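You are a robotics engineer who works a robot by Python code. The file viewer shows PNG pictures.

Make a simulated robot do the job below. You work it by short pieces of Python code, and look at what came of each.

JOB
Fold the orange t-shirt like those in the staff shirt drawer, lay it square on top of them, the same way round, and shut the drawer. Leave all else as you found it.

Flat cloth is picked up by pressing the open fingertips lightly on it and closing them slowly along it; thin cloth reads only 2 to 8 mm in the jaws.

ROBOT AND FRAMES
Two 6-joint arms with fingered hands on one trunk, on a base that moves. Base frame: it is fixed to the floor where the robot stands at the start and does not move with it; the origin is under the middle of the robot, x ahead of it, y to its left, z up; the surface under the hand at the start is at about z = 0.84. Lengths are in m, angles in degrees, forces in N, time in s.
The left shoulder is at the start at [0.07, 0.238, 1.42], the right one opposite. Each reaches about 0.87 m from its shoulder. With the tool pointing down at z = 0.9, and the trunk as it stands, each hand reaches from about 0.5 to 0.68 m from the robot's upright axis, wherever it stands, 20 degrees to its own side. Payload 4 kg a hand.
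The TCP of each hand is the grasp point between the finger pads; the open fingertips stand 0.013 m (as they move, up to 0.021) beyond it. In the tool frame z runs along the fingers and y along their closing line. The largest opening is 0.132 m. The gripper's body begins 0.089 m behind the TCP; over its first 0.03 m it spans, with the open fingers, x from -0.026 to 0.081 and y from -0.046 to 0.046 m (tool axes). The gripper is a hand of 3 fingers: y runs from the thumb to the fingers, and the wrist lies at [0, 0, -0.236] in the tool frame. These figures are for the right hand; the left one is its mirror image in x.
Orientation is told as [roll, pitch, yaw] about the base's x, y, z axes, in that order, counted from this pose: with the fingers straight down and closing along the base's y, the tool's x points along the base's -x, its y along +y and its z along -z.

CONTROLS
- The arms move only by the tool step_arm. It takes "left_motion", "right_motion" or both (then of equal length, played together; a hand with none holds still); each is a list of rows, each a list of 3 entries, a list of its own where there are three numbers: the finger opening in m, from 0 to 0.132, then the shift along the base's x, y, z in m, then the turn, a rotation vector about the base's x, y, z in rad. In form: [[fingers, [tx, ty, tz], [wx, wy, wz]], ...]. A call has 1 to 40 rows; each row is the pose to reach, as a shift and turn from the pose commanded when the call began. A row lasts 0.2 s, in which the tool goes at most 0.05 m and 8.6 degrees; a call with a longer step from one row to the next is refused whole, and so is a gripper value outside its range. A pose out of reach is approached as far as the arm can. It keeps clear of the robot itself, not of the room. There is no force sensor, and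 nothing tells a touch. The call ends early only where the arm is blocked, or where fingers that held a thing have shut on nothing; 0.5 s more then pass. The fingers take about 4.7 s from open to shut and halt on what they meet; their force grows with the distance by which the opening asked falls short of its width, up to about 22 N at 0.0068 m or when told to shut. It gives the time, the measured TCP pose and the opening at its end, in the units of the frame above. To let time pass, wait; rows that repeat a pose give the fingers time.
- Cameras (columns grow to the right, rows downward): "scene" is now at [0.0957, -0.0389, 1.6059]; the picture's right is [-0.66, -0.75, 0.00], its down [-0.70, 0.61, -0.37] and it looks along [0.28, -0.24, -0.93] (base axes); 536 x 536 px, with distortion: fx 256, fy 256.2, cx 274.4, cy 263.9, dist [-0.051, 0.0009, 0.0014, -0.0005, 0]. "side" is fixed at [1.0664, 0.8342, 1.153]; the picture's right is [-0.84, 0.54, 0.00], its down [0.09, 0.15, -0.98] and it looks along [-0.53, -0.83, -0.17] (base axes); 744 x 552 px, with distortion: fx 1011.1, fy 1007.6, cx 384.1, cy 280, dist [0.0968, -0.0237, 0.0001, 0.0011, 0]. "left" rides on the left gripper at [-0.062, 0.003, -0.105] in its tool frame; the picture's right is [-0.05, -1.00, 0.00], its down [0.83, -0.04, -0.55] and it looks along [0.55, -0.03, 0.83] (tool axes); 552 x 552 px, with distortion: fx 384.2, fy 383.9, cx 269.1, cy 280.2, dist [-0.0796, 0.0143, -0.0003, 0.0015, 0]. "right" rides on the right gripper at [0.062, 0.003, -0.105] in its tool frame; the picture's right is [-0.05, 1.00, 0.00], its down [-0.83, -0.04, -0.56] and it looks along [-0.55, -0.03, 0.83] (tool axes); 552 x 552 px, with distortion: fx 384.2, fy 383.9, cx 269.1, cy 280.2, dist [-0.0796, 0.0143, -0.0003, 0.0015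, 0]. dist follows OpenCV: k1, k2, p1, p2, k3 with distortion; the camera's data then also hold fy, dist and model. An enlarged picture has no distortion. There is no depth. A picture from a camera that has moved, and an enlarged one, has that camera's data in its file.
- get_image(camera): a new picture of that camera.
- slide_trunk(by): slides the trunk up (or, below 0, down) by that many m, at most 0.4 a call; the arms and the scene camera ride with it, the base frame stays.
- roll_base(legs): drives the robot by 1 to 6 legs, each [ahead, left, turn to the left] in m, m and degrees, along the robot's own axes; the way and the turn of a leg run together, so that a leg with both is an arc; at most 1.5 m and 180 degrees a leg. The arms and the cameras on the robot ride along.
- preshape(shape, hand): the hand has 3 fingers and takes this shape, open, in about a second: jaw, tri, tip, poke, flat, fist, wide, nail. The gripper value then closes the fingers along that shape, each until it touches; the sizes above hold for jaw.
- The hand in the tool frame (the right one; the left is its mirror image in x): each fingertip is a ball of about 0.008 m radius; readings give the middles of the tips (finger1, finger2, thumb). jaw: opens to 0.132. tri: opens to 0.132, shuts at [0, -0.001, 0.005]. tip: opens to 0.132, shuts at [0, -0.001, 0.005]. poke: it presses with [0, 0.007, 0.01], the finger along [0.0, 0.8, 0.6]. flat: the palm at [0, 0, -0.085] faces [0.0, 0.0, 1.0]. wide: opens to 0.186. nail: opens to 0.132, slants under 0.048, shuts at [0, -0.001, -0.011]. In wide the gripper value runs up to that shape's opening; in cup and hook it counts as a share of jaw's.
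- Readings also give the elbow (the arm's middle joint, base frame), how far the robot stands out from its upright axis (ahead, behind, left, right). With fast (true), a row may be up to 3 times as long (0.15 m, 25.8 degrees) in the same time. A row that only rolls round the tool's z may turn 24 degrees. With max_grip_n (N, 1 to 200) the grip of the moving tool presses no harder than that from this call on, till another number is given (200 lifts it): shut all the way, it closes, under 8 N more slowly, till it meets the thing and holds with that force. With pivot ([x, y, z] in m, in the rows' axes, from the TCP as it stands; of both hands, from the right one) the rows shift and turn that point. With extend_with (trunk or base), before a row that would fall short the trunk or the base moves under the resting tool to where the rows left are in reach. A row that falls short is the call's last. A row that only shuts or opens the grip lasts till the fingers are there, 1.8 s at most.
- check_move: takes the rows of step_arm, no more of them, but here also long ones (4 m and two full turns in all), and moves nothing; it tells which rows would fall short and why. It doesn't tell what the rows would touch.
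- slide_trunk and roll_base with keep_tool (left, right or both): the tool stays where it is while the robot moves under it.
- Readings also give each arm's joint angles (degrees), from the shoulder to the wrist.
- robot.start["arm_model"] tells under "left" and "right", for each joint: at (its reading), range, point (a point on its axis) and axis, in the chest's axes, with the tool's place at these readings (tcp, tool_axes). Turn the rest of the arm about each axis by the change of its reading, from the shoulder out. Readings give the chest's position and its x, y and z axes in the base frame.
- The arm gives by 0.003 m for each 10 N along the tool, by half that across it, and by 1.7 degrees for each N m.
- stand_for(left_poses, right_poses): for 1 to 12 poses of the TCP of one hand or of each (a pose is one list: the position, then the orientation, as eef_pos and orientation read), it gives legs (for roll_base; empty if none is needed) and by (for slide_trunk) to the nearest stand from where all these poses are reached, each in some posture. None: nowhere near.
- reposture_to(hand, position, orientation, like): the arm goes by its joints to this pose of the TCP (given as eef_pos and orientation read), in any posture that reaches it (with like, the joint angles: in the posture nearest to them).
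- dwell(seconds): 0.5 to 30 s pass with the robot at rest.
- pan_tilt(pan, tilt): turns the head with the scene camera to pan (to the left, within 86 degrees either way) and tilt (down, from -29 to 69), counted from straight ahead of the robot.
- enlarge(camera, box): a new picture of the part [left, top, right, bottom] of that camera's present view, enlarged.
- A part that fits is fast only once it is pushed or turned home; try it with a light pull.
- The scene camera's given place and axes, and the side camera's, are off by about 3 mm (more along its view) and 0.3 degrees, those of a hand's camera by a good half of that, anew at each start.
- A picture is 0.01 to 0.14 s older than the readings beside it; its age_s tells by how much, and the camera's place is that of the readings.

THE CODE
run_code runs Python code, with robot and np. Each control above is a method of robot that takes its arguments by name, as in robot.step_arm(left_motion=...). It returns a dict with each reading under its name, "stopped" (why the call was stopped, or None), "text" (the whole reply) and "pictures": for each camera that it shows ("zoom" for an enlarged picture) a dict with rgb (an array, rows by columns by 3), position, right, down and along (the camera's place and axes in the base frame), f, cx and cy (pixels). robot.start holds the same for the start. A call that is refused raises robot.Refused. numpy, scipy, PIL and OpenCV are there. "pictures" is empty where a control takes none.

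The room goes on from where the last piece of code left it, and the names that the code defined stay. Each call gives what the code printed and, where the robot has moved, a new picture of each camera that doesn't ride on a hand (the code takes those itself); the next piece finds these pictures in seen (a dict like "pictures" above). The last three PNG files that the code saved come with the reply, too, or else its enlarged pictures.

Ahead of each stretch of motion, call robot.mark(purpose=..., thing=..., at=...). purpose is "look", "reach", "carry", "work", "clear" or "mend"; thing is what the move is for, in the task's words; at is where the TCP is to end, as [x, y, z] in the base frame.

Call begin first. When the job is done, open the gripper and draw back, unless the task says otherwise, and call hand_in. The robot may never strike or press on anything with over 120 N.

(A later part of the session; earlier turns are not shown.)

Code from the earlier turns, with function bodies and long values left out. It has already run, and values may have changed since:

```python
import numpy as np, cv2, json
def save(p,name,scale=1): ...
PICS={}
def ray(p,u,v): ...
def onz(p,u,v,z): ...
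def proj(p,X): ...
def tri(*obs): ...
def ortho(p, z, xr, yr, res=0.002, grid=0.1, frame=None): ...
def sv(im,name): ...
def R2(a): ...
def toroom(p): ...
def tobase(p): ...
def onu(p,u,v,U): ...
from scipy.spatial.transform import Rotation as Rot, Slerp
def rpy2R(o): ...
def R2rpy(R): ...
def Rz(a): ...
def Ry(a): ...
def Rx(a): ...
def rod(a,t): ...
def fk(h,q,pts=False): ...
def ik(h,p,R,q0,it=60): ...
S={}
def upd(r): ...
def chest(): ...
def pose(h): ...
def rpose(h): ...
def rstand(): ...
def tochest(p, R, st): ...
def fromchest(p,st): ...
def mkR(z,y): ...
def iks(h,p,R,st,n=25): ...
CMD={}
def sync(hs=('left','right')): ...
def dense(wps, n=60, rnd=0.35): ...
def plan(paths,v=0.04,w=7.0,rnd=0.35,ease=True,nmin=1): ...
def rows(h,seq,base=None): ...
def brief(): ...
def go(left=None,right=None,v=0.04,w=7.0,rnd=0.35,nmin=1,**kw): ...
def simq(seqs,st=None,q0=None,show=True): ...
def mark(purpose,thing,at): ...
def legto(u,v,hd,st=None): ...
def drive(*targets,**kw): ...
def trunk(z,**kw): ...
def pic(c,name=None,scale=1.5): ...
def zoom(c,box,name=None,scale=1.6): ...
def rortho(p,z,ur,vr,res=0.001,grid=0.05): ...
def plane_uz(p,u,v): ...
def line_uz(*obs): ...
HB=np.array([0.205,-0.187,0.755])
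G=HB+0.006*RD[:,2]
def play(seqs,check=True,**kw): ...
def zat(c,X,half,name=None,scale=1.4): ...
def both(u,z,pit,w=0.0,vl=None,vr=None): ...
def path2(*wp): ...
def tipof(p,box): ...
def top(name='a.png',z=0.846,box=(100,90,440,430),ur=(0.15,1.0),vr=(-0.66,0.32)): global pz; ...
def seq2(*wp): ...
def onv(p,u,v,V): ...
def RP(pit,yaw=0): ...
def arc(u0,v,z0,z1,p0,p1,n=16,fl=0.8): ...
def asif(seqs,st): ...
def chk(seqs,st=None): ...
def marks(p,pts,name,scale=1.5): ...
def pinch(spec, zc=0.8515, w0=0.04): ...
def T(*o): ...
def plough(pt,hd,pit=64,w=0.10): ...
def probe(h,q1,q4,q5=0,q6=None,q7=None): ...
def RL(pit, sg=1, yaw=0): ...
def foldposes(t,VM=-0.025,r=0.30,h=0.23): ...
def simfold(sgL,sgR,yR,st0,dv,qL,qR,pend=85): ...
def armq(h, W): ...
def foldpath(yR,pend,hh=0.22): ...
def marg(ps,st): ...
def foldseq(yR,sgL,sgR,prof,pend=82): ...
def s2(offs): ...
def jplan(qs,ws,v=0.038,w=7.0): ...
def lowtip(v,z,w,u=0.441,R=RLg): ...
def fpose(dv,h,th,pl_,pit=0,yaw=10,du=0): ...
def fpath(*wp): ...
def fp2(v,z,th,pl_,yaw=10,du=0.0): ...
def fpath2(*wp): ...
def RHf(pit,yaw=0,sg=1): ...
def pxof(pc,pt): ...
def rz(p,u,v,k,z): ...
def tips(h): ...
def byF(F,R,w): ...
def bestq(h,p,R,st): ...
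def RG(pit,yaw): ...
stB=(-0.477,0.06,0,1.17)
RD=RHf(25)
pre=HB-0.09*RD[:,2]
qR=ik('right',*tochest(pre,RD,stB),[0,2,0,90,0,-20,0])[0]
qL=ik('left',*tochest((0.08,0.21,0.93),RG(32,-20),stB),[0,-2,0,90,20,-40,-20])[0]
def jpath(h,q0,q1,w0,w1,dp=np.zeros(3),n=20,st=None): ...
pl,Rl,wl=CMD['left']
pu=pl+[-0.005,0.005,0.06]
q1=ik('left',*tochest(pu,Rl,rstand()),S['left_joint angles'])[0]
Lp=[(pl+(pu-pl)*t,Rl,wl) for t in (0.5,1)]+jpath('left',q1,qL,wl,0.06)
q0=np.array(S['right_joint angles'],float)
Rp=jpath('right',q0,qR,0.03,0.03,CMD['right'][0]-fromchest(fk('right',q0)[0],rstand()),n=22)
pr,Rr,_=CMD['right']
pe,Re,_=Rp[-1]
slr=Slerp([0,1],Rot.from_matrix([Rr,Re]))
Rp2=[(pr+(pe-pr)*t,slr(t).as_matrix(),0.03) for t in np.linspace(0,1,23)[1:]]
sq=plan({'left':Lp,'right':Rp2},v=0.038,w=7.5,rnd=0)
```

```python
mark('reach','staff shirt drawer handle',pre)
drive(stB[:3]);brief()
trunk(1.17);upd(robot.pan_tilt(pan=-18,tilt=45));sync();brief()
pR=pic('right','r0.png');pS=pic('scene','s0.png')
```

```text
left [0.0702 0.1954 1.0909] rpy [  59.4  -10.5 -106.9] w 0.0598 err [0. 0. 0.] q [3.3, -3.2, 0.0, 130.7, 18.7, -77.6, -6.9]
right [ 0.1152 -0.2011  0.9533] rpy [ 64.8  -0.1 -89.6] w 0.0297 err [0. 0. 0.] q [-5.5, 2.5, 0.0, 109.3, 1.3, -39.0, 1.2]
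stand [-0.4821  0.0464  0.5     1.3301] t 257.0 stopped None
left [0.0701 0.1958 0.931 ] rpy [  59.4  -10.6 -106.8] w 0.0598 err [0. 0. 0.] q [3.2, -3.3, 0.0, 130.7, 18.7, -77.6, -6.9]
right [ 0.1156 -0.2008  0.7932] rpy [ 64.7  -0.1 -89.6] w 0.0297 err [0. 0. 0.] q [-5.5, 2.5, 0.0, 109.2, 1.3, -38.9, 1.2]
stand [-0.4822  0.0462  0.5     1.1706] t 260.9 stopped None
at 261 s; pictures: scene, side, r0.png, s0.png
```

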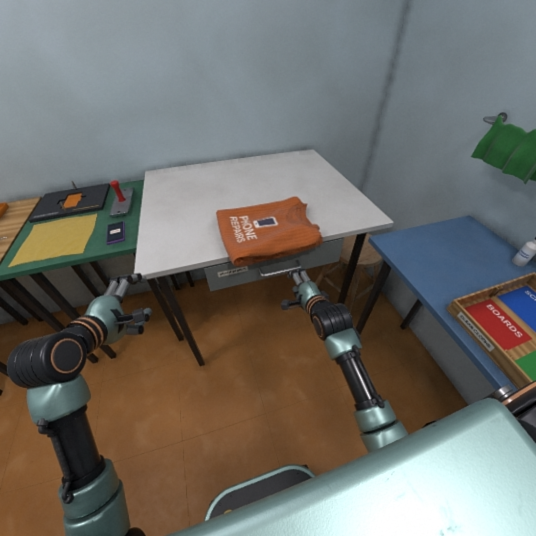

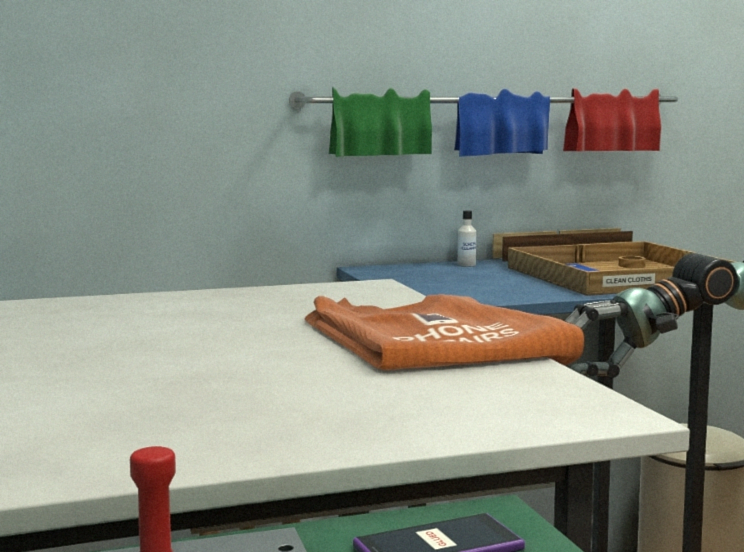

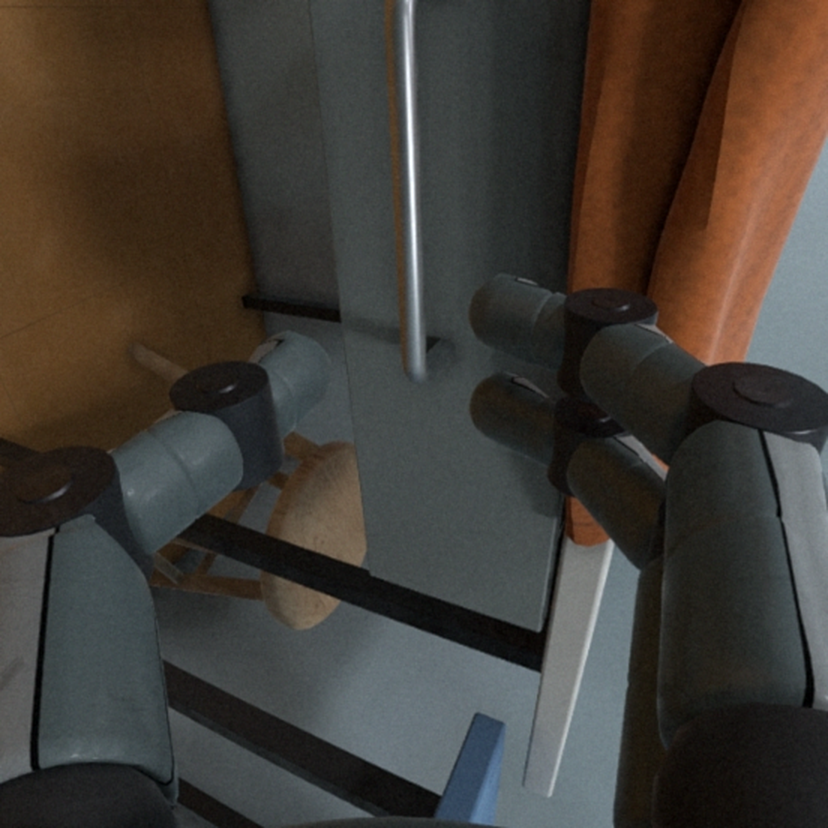

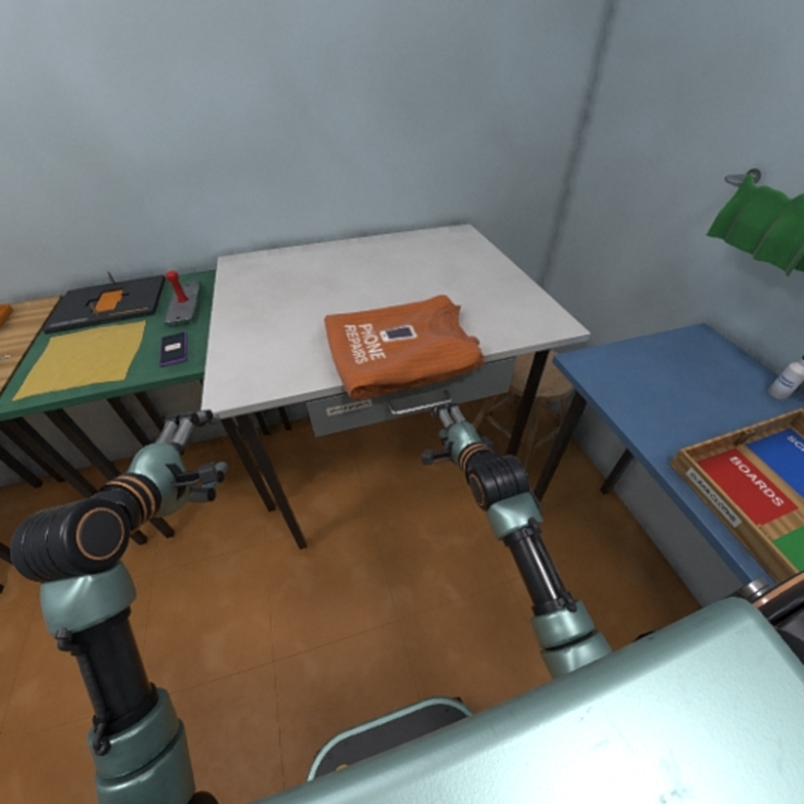

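```python
for P in [(0.205,-0.245,0.755),(0.205,-0.187,0.755),(0.205,-0.15,0.755),(0.24,-0.43,0.812),(0.24,-0.63,0.84)]:
    print(P,(pxof(pR,P)[0][:2]*1.5).round(0))
for u in (0.205,0.215,0.225):
    print(u,[onu(pR,a/1.5,b/1.5,u).round(3) for a,b in ((590,5),(568,280),(565,530),(740,5),(650,280))])
pz=zoom('scene',(205,185,345,295),'z.png')
```

```text
(0.205, -0.245, 0.755) [417. 359.]
(0.205, -0.187, 0.755) [411. 208.]
(0.205, -0.15, 0.755) [407.  88.]
(0.24, -0.43, 0.812) [541. 630.]
(0.24, -0.63, 0.84) [552. 798.]
0.205 [array([ 0.205, -0.131,  0.809]), array([ 0.205, -0.206,  0.81 ]), array([ 0.205, -0.314,  0.82 ]), array([ 0.205, -0.132,  0.845]), array([ 0.205, -0.203,  0.835])]
0.215 [array([ 0.215, -0.13 ,  0.807]), array([ 0.215, -0.21 ,  0.808]), array([ 0.215, -0.323,  0.819]), array([ 0.215, -0.132,  0.845]), array([ 0.215, -0.207,  0.835])]
0.225 [array([ 0.225, -0.13 ,  0.805]), array([ 0.225, -0.214,  0.807]), array([ 0.225, -0.333,  0.818]), array([ 0.225, -0.131,  0.845]), array([ 0.225, -0.21 ,  0.834])]
at 261 s; pictures: z.png
```

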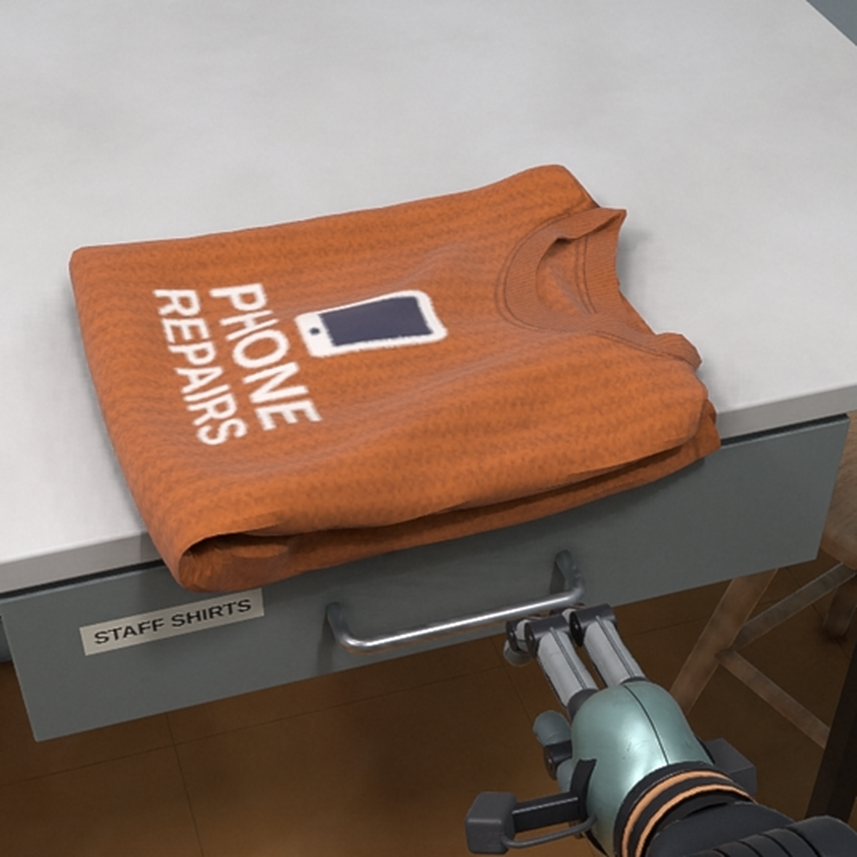

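```python
RD=RHf(21);G=np.array([0.2102,-0.187,0.752])
mark('reach','staff shirt drawer handle',G)
s=plan({'right':[(G-0.05*RD[:,2]+[0,0,-0.002],RD,0.03),(G,RD,0.03)]},v=0.028)['right']
s+=[(G,RD,0.0)]
play({'right':s});brief()
pR=pic('right','r0.png')
if S['right_width']>0.003:
    mark('work','staff shirt drawer',G-[0.27,0,0])
    s=plan({'right':[(G-[0.03,0,0],RD,0.0)]},v=0.01,ease=False)['right']
    old=CMD['right'];CMD['right']=s[-1]
    s+=plan({'right':[(G-[0.27,0,0],RHf(30),0.0)]},v=0.028)['right'];CMD['right']=old
    simq({'right':s});play({'right':s});brief()
    pR=pic('right','r1.png')
    pz=zoom('scene',(185,175,385,375),'z.png')
```

```text
left [0.0712 0.1957 0.9304] rpy [  59.3  -10.6 -106.8] w 0.0598 err [ 0.001  -0.     -0.0006] q [3.1, -3.3, 0.0, 130.9, 18.7, -77.7, -6.9]
right [ 0.2124 -0.1871  0.749 ] rpy [ 68.6  -0.2 -89.9] w 0.0033 err [ 0.0022 -0.0001 -0.003 ] q [10.1, -0.5, 0.0, 81.1, -1.7, -22.3, 1.0]
stand [-0.4821  0.0462  0.5     1.1705] t 264.3 stopped None
right n 15 maxerr 0.0000 maxstep 5.0 min [-38.  -1.   0.  81.  -2. -31.   0.] max [ 10.   0.   0. 128.  -1. -22.   1.] end [-38.  -1.   0. 128.  -1. -30.   0.]
left [0.0712 0.1959 0.9297] rpy [  59.3  -10.6 -106.8] w 0.0598 err [ 0.0011  0.0001 -0.0013] q [3.1, -3.2, 0.0, 130.8, 18.8, -77.5, -6.9]
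right [-0.055  -0.1873  0.7492] rpy [ 60.    0.1 -89.9] w 0.0031 err [ 0.0048 -0.0003 -0.0028] q [-36.3, -1.9, 0.0, 127.0, -0.1, -30.4, -1.6]
stand [-0.4822  0.0462  0.5     1.1705] t 267.7 stopped None
at 268 s; pictures: scene, side, r0.png, r1.png, z.png
```

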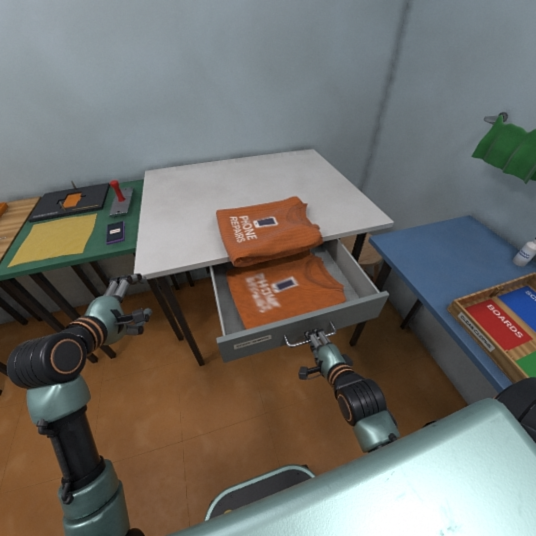

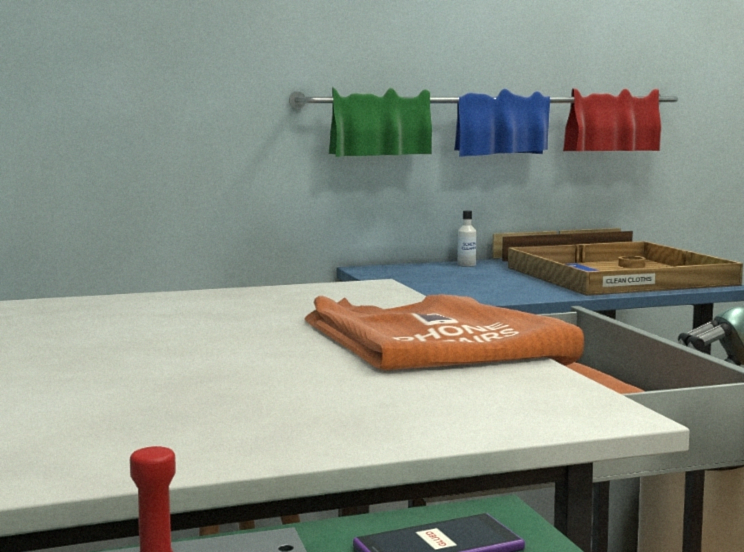

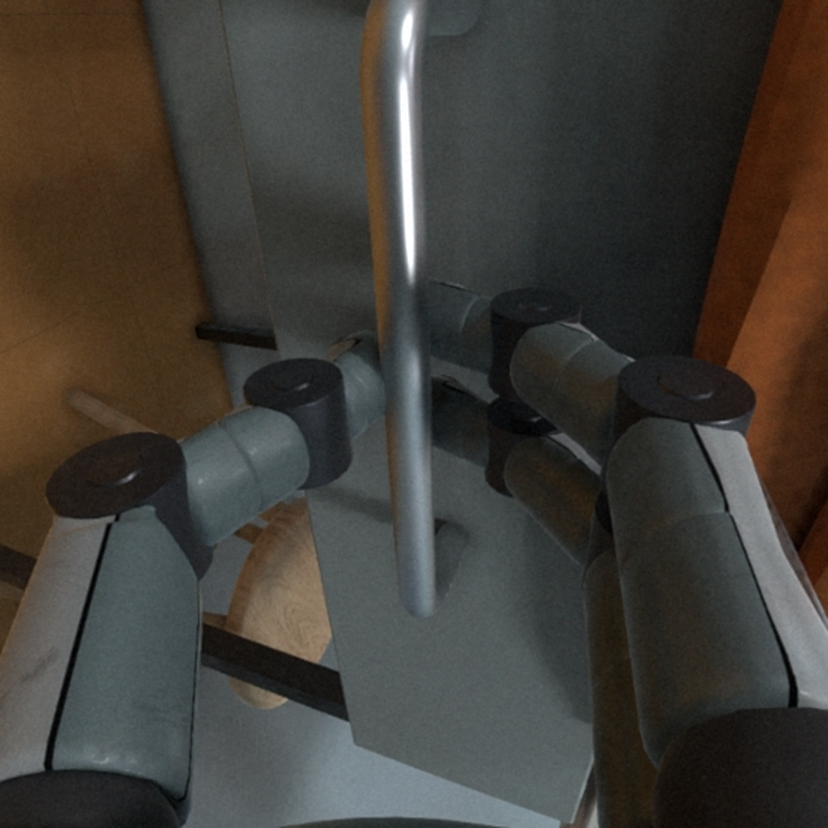

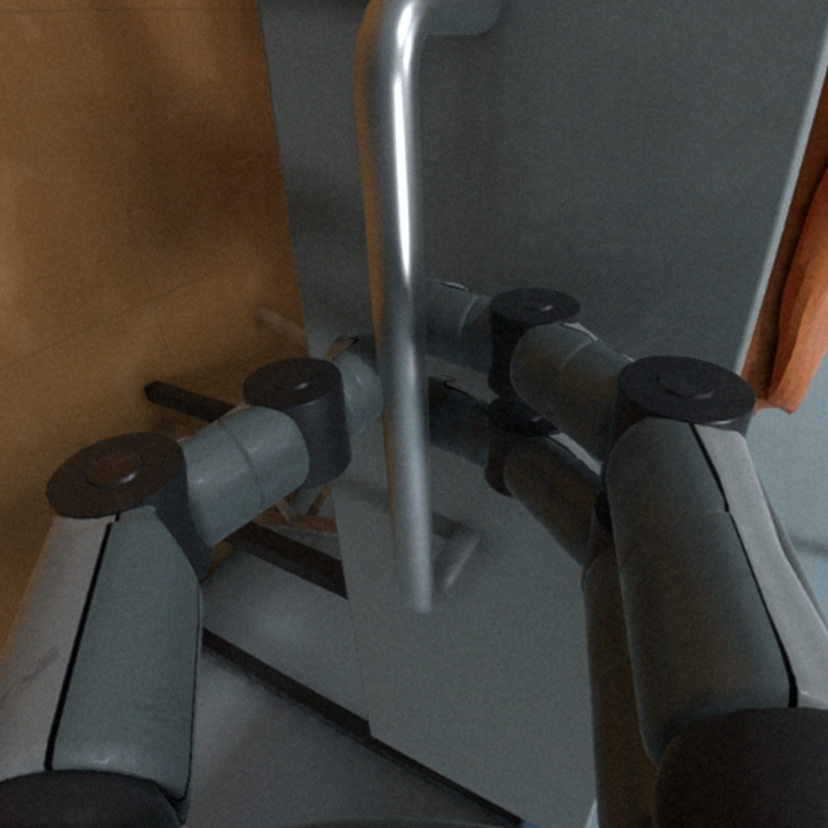

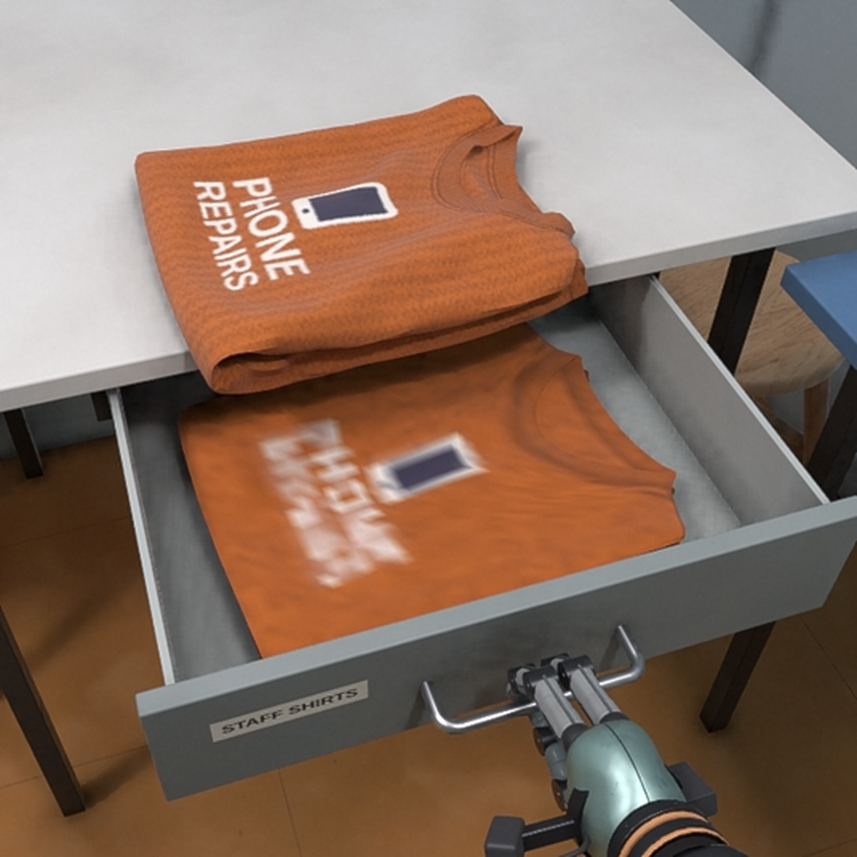

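```python
simq({'right':[(G-[d,0,0],RHf(30),0.0) for d in (0.29,0.31,0.33,0.35)]})
chk({'right':[(G-[d,0,0],RHf(30),0.0) for d in (0.29,0.31,0.33,0.35)]})
mark('work','staff shirt drawer',G-[0.345,0,0])
for d in (0.295,0.32,0.345):
    d0=G[0]-CMD['right'][0][0]
    try: play({'right':[(G-[d0+(d-d0)*t,0,0],RHf(30),0.0) for t in (1/3,2/3,1)]})
    except RuntimeError as e: print(e);break
    e=rpose('right')[0]-CMD['right'][0];print(d,e.round(4),S['right_width'])
    if e[0]>0.009 or S['right_width']>0.006: break
brief()
pR=pic('right','r1.png')
pz=zoom('scene',(185,185,405,405),'z.png')
```

```text
right n 4 maxerr 0.0000 maxstep 5.2 min [-54.  -2.   0. 127.  -1. -30.  -2.] max [-36.  -1.   0. 133.   0. -20.   0.] end [-54.  -1.   0. 133.   0. -20.  -1.]
every row is in reach
0.295 [ 0.0045 -0.0001 -0.0028] 0.0029
0.32 [ 0.0051 -0.0002 -0.0026] 0.0033
0.345 [ 0.0044 -0.0001 -0.0026] 0.0033
left [0.071  0.1954 0.9298] rpy [  59.3  -10.6 -106.8] w 0.0598 err [ 0.0009 -0.0004 -0.0012] q [3.1, -3.2, 0.0, 130.7, 18.8, -77.5, -6.9]
right [-0.1304 -0.1871  0.7494] rpy [ 60.    0.1 -89.9] w 0.0033 err [ 0.0044 -0.0001 -0.0026] q [-51.4, -2.7, 0.0, 132.4, 2.0, -20.8, -4.3]
stand [-0.4822  0.0462  0.5     1.1705] t 270.6 stopped None
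at 271 s; pictures: scene, side, r1.png, z.png
```

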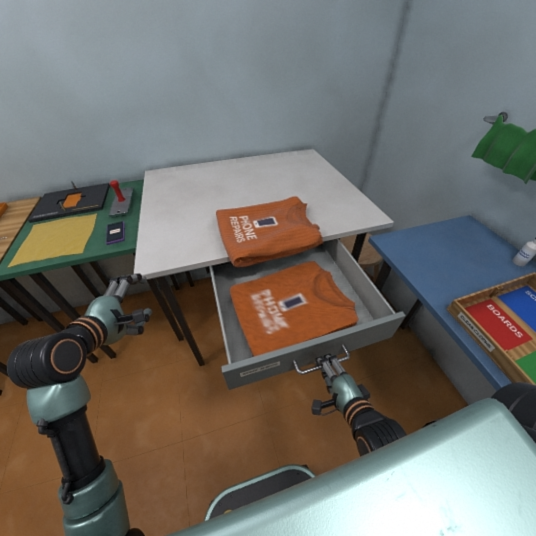

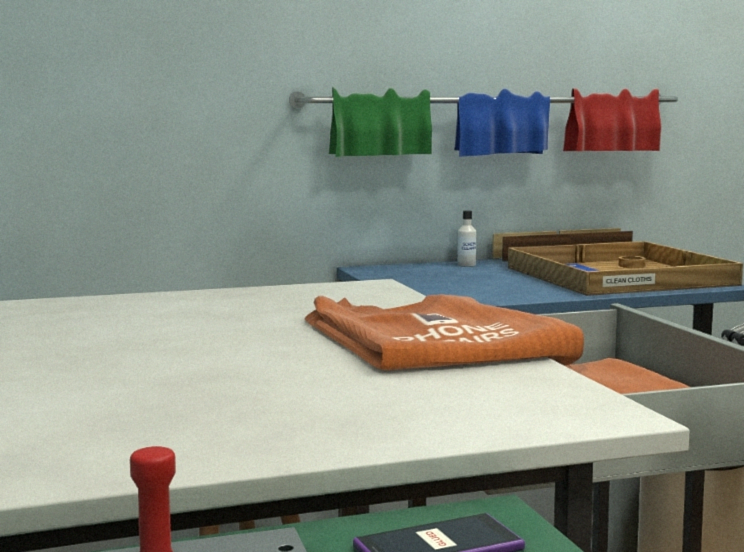

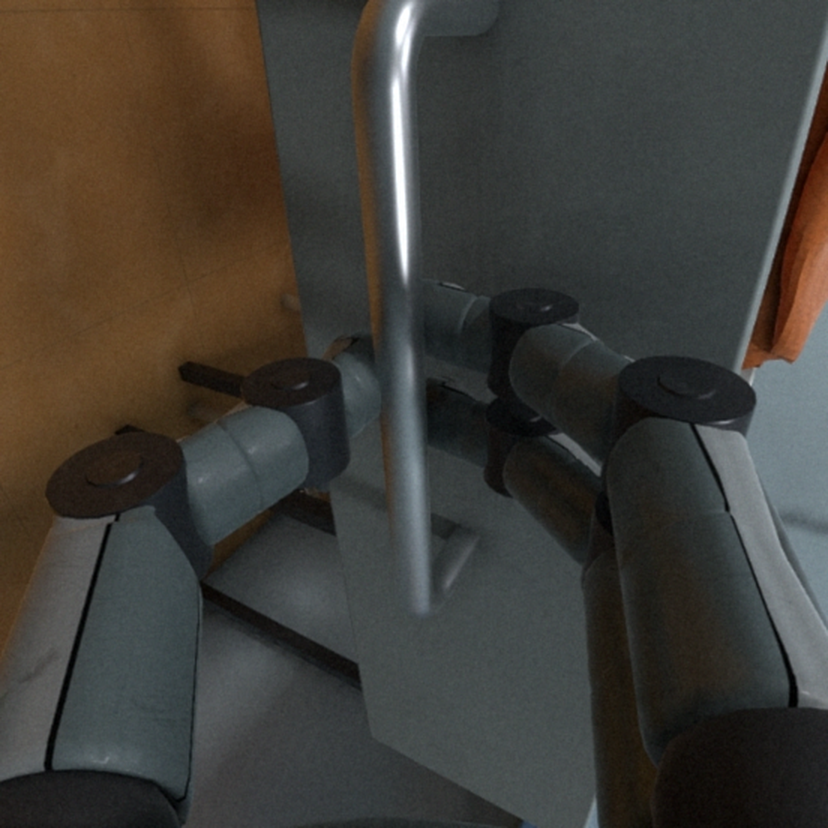

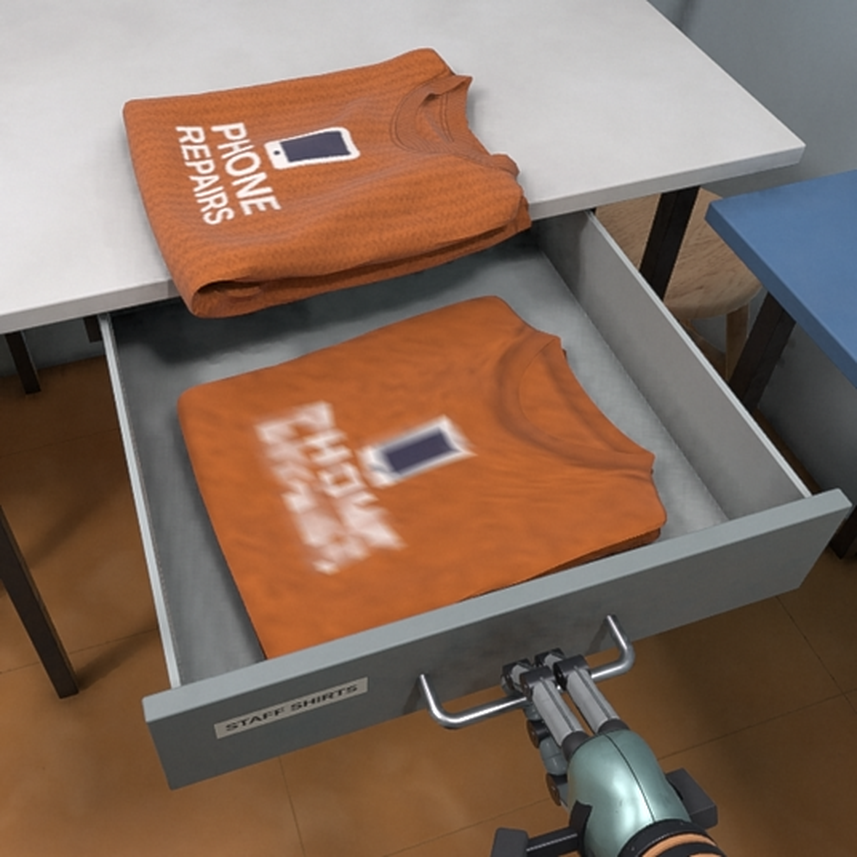

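```python
PICS['dzB']=pz
pD=zoom('side',(520,280,744,450),'z.png');PICS['szB']=pD
sv(rortho(pz,0.75,(-0.15,0.35),(-0.47,0.10),0.0007),'a.png')
for st in [(-0.52,-0.175,0,1.17),(-0.52,-0.175,0,1.24),(-0.48,-0.175,0,1.24),(-0.48,-0.175,0,1.30),(-0.55,-0.175,0,1.17),(-0.55,-0.175,0,1.21)]:
    print(st)
    for p,pit in (((0.2315,0.839),32),((0.1,0.84),35),((-0.025,0.81),58),((-0.025,0.90),58),((0.12,0.78),65)):
        q,e=ik('right',*tochest((p[0],-0.295,p[1]),RG(pit,20),st),[10,0,0,80,10,-40,-20]);print('  ',p,pit,q.round(0),round(e,4))
```

```text
(-0.52, -0.175, 0, 1.17)
   (0.2315, 0.839) 32 [ 29.  -5.   0.  76.  21. -49. -16.] 0.0
   (0.1, 0.84) 35 [  7.  -8.   0. 108.  16. -63. -14.] 0.0
   (-0.025, 0.81) 58 [ -1. -12.   0. 124.  10. -92.  -6.] 0.0
   (-0.025, 0.9) 58 [   9.  -15.    0.  131.    6. -110.   -4.] 0.0
   (0.12, 0.78) 65 [ 26.  -5.   0.  84.  15. -86.  -1.] 0.0
(-0.52, -0.175, 0, 1.24)
   (0.2315, 0.839) 32 [ 28.  -4.   0.  65.  27. -38. -24.] 0.0
   (0.1, 0.84) 35 [  4.  -7.   0.  99.  20. -51. -18.] 0.0
   (-0.025, 0.81) 58 [ -6. -10.   0. 115.  13. -79.  -8.] 0.0
   (-0.025, 0.9) 58 [  1. -13.   0. 126.   9. -96.  -6.] 0.0
   (0.12, 0.78) 65 [ 24.  -5.   0.  75.  16. -74.  -4.] 0.0
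(-0.48, -0.175, 0, 1.24)
   (0.2315, 0.839) 32 [ 19.  -5.   0.  77.  24. -42. -22.] 0.0
   (0.1, 0.84) 35 [ -3.  -8.   0. 107.  20. -53. -19.] 0.0
   (-0.025, 0.81) 58 [-13. -11.   0. 122.  12. -79. -10.] 0.0
   (-0.025, 0.9) 58 [ -6. -16.   0. 133.   7. -97.  -9.] 0.0
   (0.12, 0.78) 65 [ 17.  -5.   0.  85.  15. -78.  -4.] 0.0
(-0.48, -0.175, 0, 1.3)
   (0.2315, 0.839) 32 [ 20.  -4.   0.  65.  32. -32. -31.] 0.0
   (0.1, 0.84) 35 [ -4.  -7.   0.  96.  25. -43. -25.] 0.0
   (-0.025, 0.81) 58 [-15.  -9.   0. 112.  15. -68. -12.] 0.0
   (-0.025, 0.9) 58 [-12. -13.   0. 126.  10. -85. -10.] 0.0
   (0.12, 0.78) 65 [ 16.  -5.   0.  75.  17. -68.  -7.] 0.0
(-0.55, -0.175, 0, 1.17)
   (0.2315, 0.839) 32 [ 35.  -4.   0.  66.  23. -46. -18.] 0.0
   (0.1, 0.84) 35 [ 12.  -7.   0. 102.  17. -62. -13.] 0.0
   (-0.025, 0.81) 58 [  4. -10.   0. 118.  11. -91.  -5.] 0.0
   (-0.025, 0.9) 58 [  14.  -12.    0.  125.    9. -108.   -1.] 0.0
   (0.12, 0.78) 65 [ 32.  -5.   0.  75.  15. -82.  -1.] 0.0
(-0.55, -0.175, 0, 1.21)
   (0.2315, 0.839) 32 [ 34.  -4.   0.  60.  26. -40. -22.] 0.0
   (0.1, 0.84) 35 [ 10.  -7.   0.  97.  19. -55. -16.] 0.0
   (-0.025, 0.81) 58 [  1.  -9.   0. 113.  12. -84.  -6.] 0.0
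   (-0.025, 0.9) 58 [   9.  -12.    0.  122.    9. -100.   -3.] 0.0
   (0.12, 0.78) 65 [ 31.  -4.   0.  70.  16. -76.  -3.] 0.0
at 271 s; pictures: z.png, a.png
```

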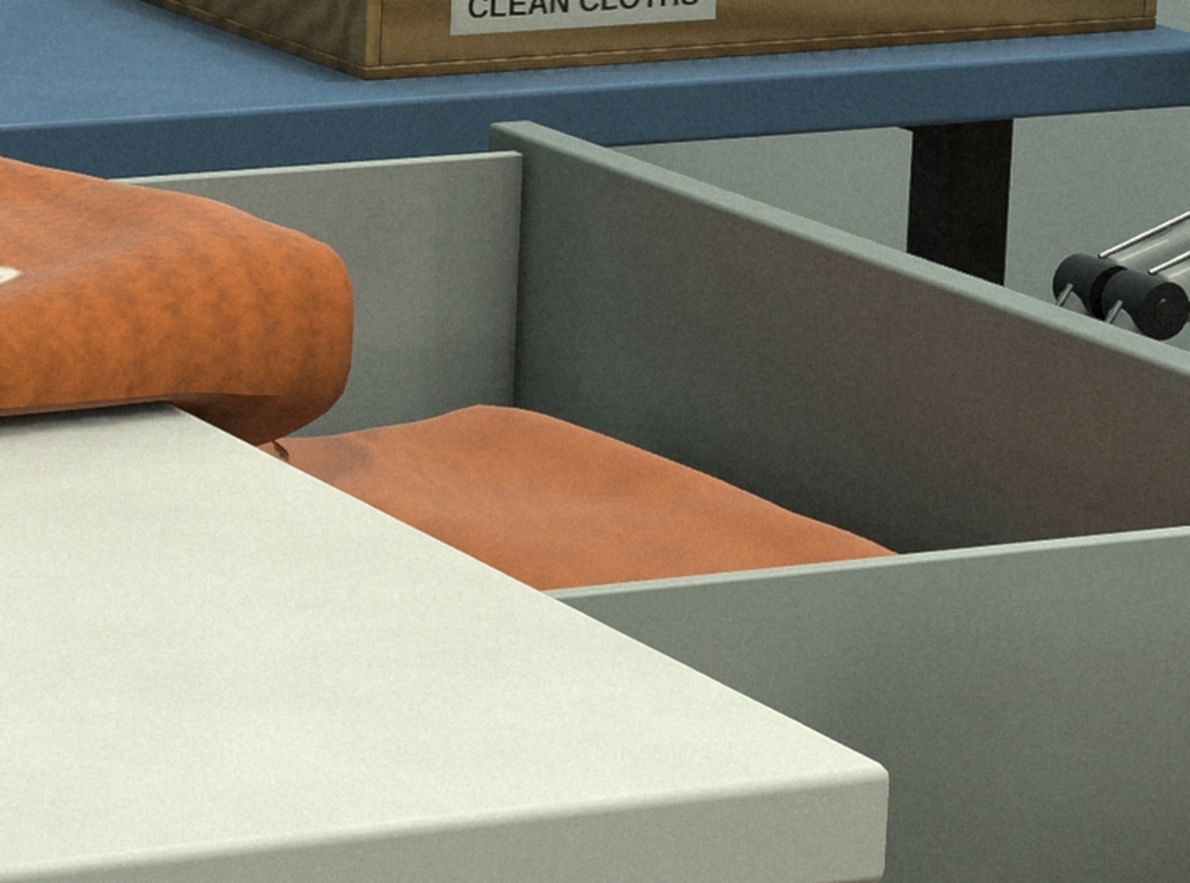

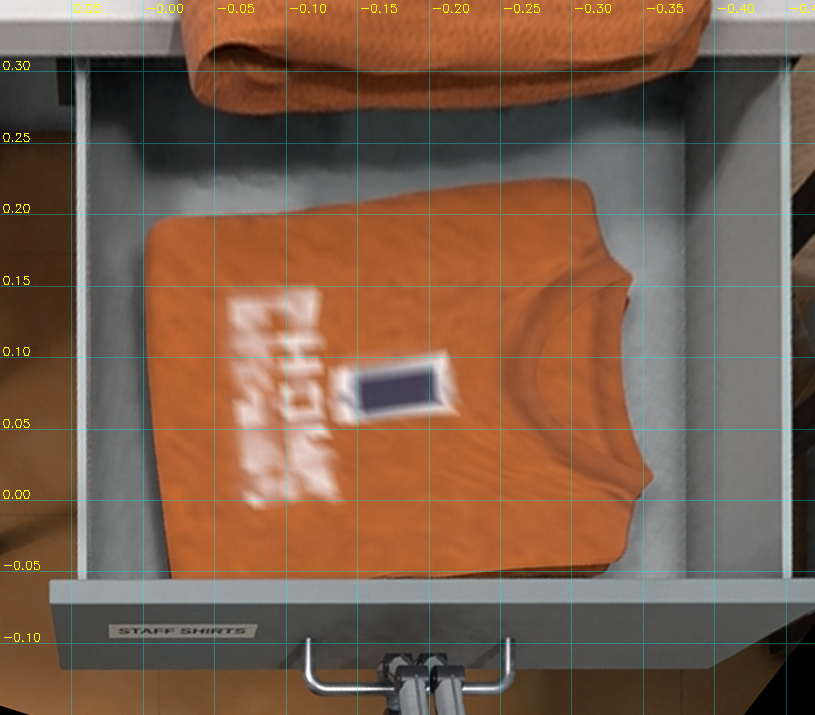

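```python
print(T((pz,665,520,1.6),(pD,480,405,1.6)),T((pz,652,460,1.6),(pD,282,445,1.6)),T((pz,836,491,1.6),(pD,492,123,1.6)))
R30=RHf(30);Gd=rpose('right')[0]+[0,0,0.003];print('handle TCP',Gd)
s=[(Gd,R30,0.012),(Gd,R30,0.019),(Gd+[0,0,0.001],R30,0.026),(Gd+[0,0,0.002],R30,0.03)]
old=CMD['right'];CMD['right']=s[-1]
s+=plan({'right':[(Gd-0.05*R30[:,2],R30,0.03)]},v=0.022)['right'];CMD['right']=old
simq({'right':s})
mark('clear','staff shirt drawer handle',s[-1][0])
play({'right':s});brief()
stC=(-0.53,-0.175,0,1.25)
mark('reach','orange t-shirt',(0.15,-0.295,0.89))
drive(stC[:3]);trunk(stC[3]);upd(robot.pan_tilt(pan=0,tilt=45));sync();brief()
pS=pic('scene','s0.png')
pz=zoom('scene',(165,170,385,390),'z.png');PICS['dzC']=pz
```

```text
(array([-0.0314, -0.3427,  0.7378]), [0.0025, 0.0025]) (array([ 0.0269, -0.3675,  0.725 ]), [0.0001, 0.0001]) (array([-0.083 , -0.4292,  0.8096]), [0.0015, 0.0015])
handle TCP [-0.1304 -0.1871  0.7524]
right n 8 maxerr 0.0000 maxstep 3.8 min [-62.  -3.   0. 132.  -0. -21.  -4.] max [-51.  -1.   0. 139.   2. -17.  -0.] end [-62.  -1.   0. 139.   1. -17.  -2.]
left [0.0697 0.1961 0.9306] rpy [  59.4  -10.6 -106.8] w 0.0598 err [-0.0004  0.0003 -0.0004] q [3.2, -3.1, 0.0, 130.5, 18.8, -77.5, -6.9]
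right [-0.1745 -0.1874  0.7783] rpy [ 60.1   0.1 -89.9] w 0.031 err [-0.0008 -0.0003  0.0009] q [-62.0, -3.3, 0.0, 139.5, 4.9, -17.4, -7.3]
stand [-0.4822  0.0462  0.5     1.1706] t 273.4 stopped None
left [ 0.0231 -0.0287  1.0099] rpy [  59.4  -10.6 -107.4] w 0.0598 err [0. 0. 0.] q [3.2, -3.3, 0.0, 130.5, 18.7, -77.4, -7.0]
right [-0.225  -0.4093  0.8575] rpy [ 60.1   0.1 -90.5] w 0.031 err [0. 0. 0.] q [-61.9, -3.2, 0.0, 139.4, 4.9, -17.4, -7.2]
stand [-0.5355 -0.1774 -0.1     1.2503] t 277.6 stopped None
at 278 s; pictures: scene, side, s0.png, z.png
```

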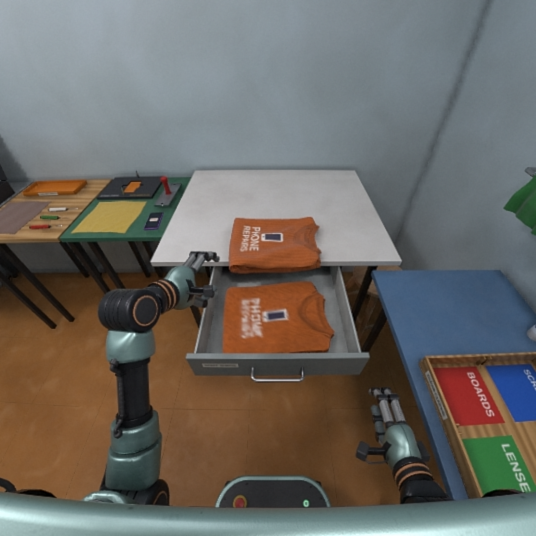

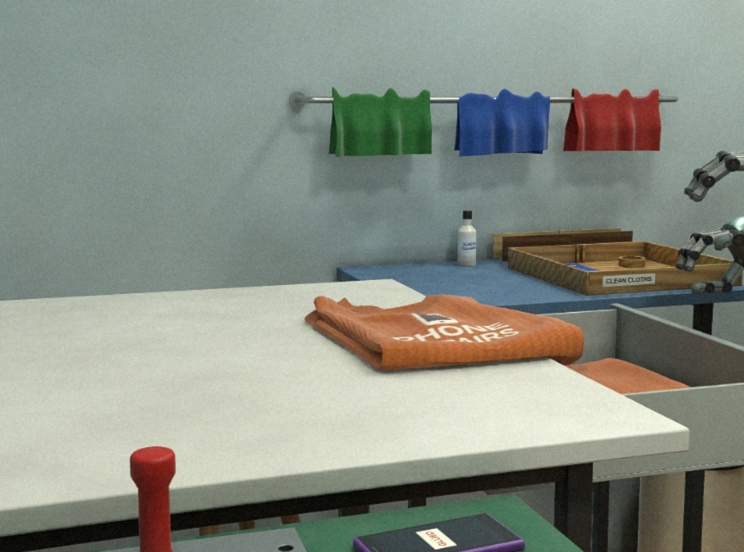

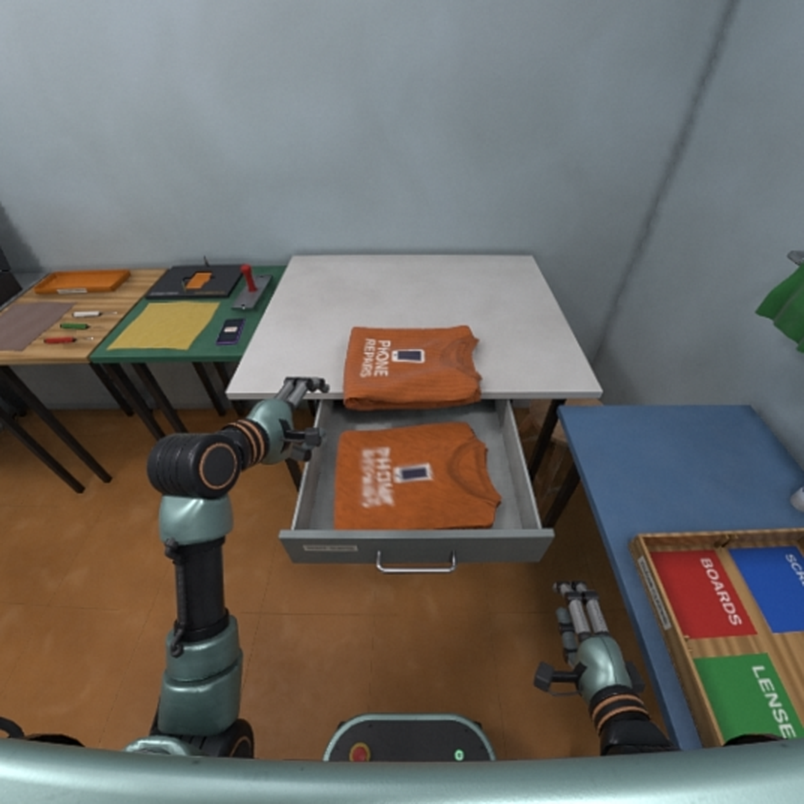

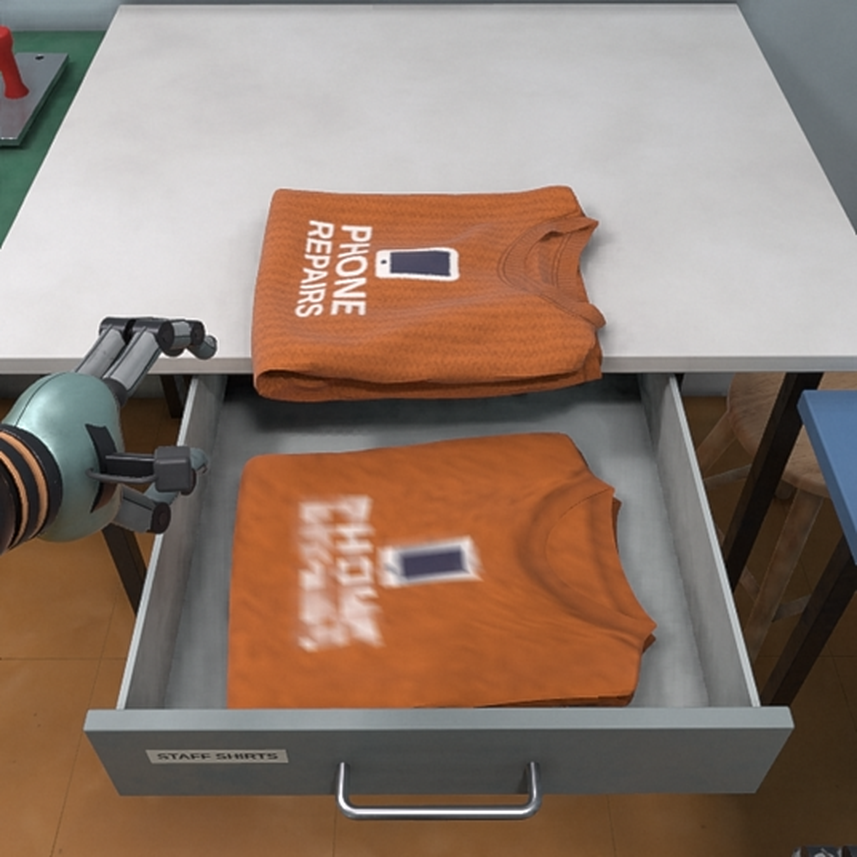

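```python
B=PICS['dzB'];C=PICS['dzC']
for nm,b,c in [('collar far',(559,337),(613,487)),('collar near',(654,458),(656,625)),('far left',(180,397),(245,461)),('far right',(497,296),(568,434)),('near right',(665,521),(636,690)),('phone c',(418,450),(431,563)),
   ('pk near left',(190,300),(256,379)),('pk far left',(125,103),(275,190)),('pk phone',(315,146),(420,263)),('pk collar far',(472,77),(599,221)),('pk hem near',(531,224),(603,375)),('front L',(144,699),(87,711))]:
    print(nm,T((B,*b,1.6),(C,*c,1.6)))
pL=pic('left','l0.png');PICS['lC']=pL
sv(rortho(C,0.74,(-0.15,0.35),(-0.47,0.10),0.0007),'a.png')
sv(rortho(C,0.86,(0.1,0.6),(-0.47,0.10),0.0007),'b.png')
```

```text
collar far (array([ 0.1751, -0.3554,  0.727 ]), [0.0002, 0.0002])
collar near (array([ 0.0319, -0.3733,  0.7198]), [0.0007, 0.0007])
far left (array([ 0.1907, -0.0064,  0.7487]), [0.0003, 0.0003])
far right (array([ 0.234 , -0.3179,  0.7361]), [0.0002, 0.0002])
near right (array([-0.03  , -0.3453,  0.7282]), [0.0003, 0.0003])
phone c (array([ 0.0838, -0.1816,  0.7393]), [0.0011, 0.0011])
pk near left (array([ 0.1997, -0.0282,  0.8499]), [0.0002, 0.0002])
pk far left (array([ 0.4602, -0.0191,  0.8686]), [0.0001, 0.0001])
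pk phone (array([ 0.3414, -0.1721,  0.8667]), [0.0008, 0.0008])
pk collar far (array([ 0.4162, -0.3564,  0.86  ]), [0.0001, 0.0001])
pk hem near (array([ 0.2357, -0.3422,  0.8178]), [0.0001, 0.0001])
front L (array([-0.0873,  0.0595,  0.8141]), [0.0006, 0.0006])
at 278 s; pictures: l0.png, a.png, b.png
```

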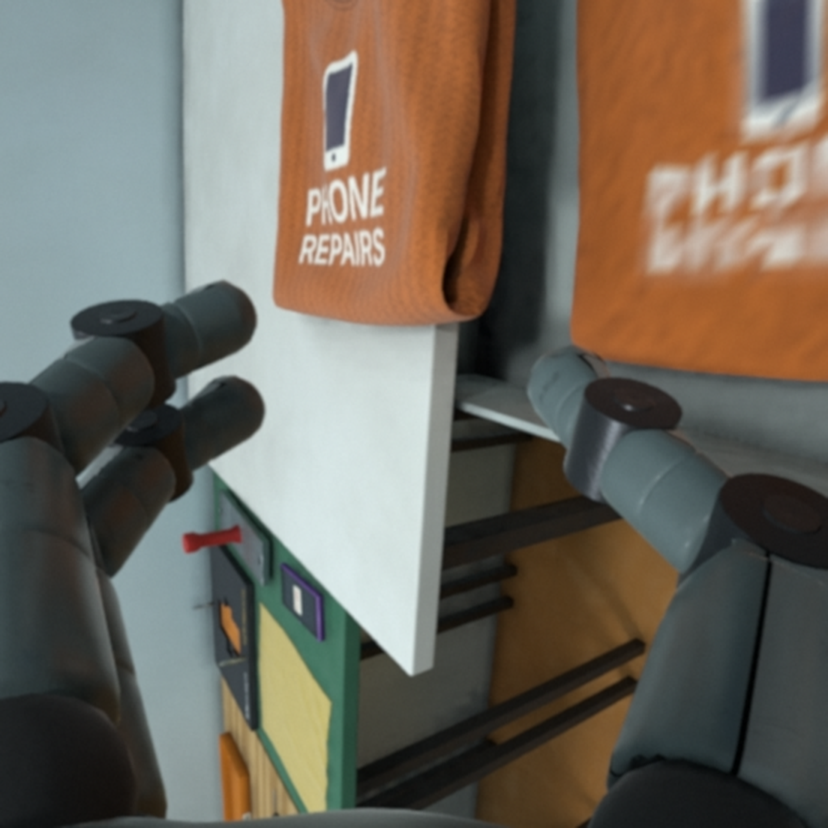

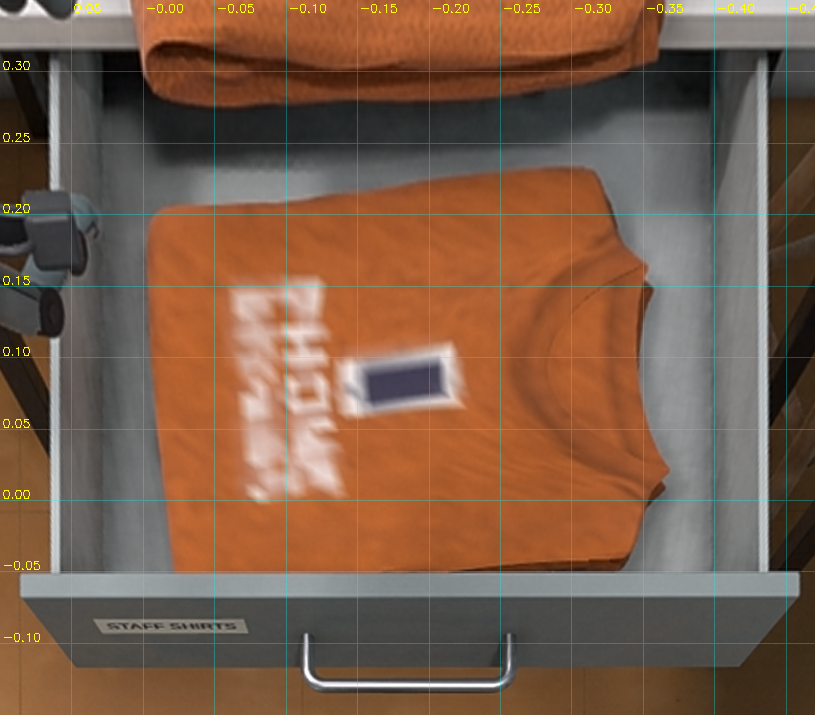

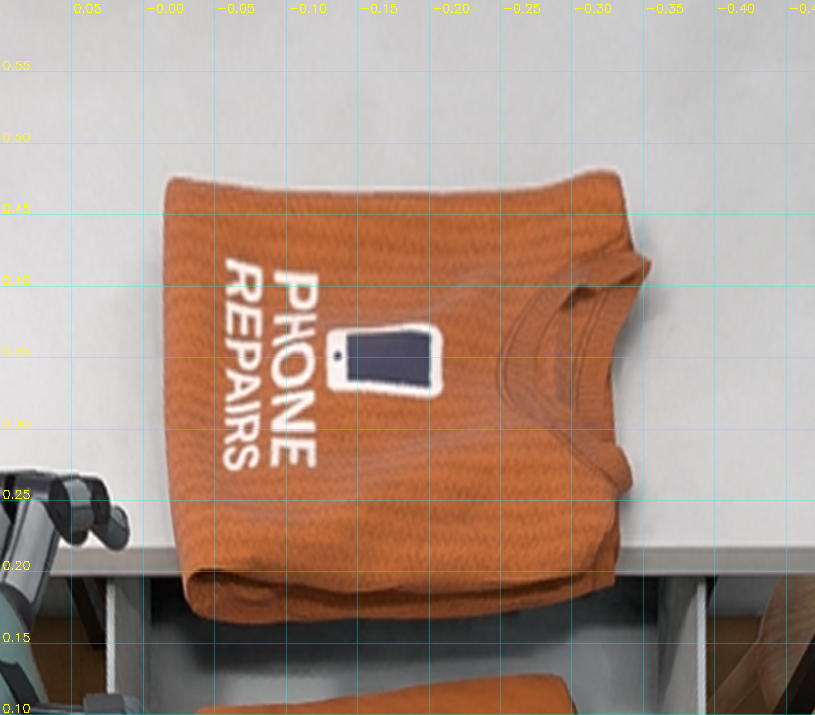

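```python
YW=27
RLp,RRp=RG(14,-YW),RG(14,YW)
vL,vR=-0.066,-0.282
pLp=np.array([0.15,vL+0.018,0.842]);pRp=np.array([0.15,vR-0.018,0.842])
pl,Rl,wl=CMD['left']
def mid(Ra,Rb,t): return Slerp([0,1],Rot.from_matrix([Ra,Rb]))(t).as_matrix()
pr,Rr,_=CMD['right']
sq=plan({'left':[(pl+(pLp-pl)*0.25,mid(Rl,RLp,0.25),0.07),(pl+(pLp-pl)*0.65,mid(Rl,RLp,0.65),0.085),(pLp,RLp,0.092)],
         'right':[((-0.135,-0.39,0.915),mid(Rr,RRp,0.25),0.05),((0.04,-0.335,0.915),mid(Rr,RRp,0.65),0.08),(pRp,RRp,0.092)]},v=0.036)
simq(sq);chk(sq)
# look ahead: grip and lay-down reach
test={'left':[((0.2315,vL,0.839),RG(32,-YW),0),((0.1,vL,0.81),RG(32,-YW),0),((-0.005,vL,0.822),RG(45,-YW),0),((-0.05,vL+0.02,0.88),RG(45,-YW),0)],
      'right':[((0.2315,vR,0.839),RG(32,YW),0),((0.1,vR,0.81),RG(32,YW),0),((0.015,vR,0.822),RG(45,YW),0),((-0.03,vR-0.02,0.88),RG(45,YW),0)]}
test={h:[(np.array(p),R,w) for p,R,w in s] for h,s in test.items()}
simq(test);chk(test)
```

```text
left n 14 maxerr 0.0000 maxstep 9.2 min [  2.  -3.   0.  74.  19. -77. -68.] max [ 12.  -0.   0. 130.  71. -29.  -7.] end [ 12.  -0.   0.  74.  71. -29. -68.]
right n 14 maxerr 0.0000 maxstep 12.0 min [-62.  -3.   0.  74.   5. -41. -68.] max [ 12.  -0.   0. 142.  70. -17.  -7.] end [ 12.  -1.   0.  74.  70. -29. -68.]
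every row is in reach
left n 4 maxerr 0.0000 maxstep 78.6 min [-12.  -5.   0.  52.  19. -77. -39.] max [ 34.   0.   0. 130.  44. -37.  -7.] end [-12.   0.   0. 125.  29. -71. -10.]
right n 4 maxerr 0.0000 maxstep 96.2 min [-62.  -5.   0.  51.   5. -72. -39.] max [ 34.  -2.   0. 139.  44. -17.  -7.] end [ -8.  -2.   0. 122.  28. -72. -11.]
every row is in reach
at 278 s; pictures: scene, side
```

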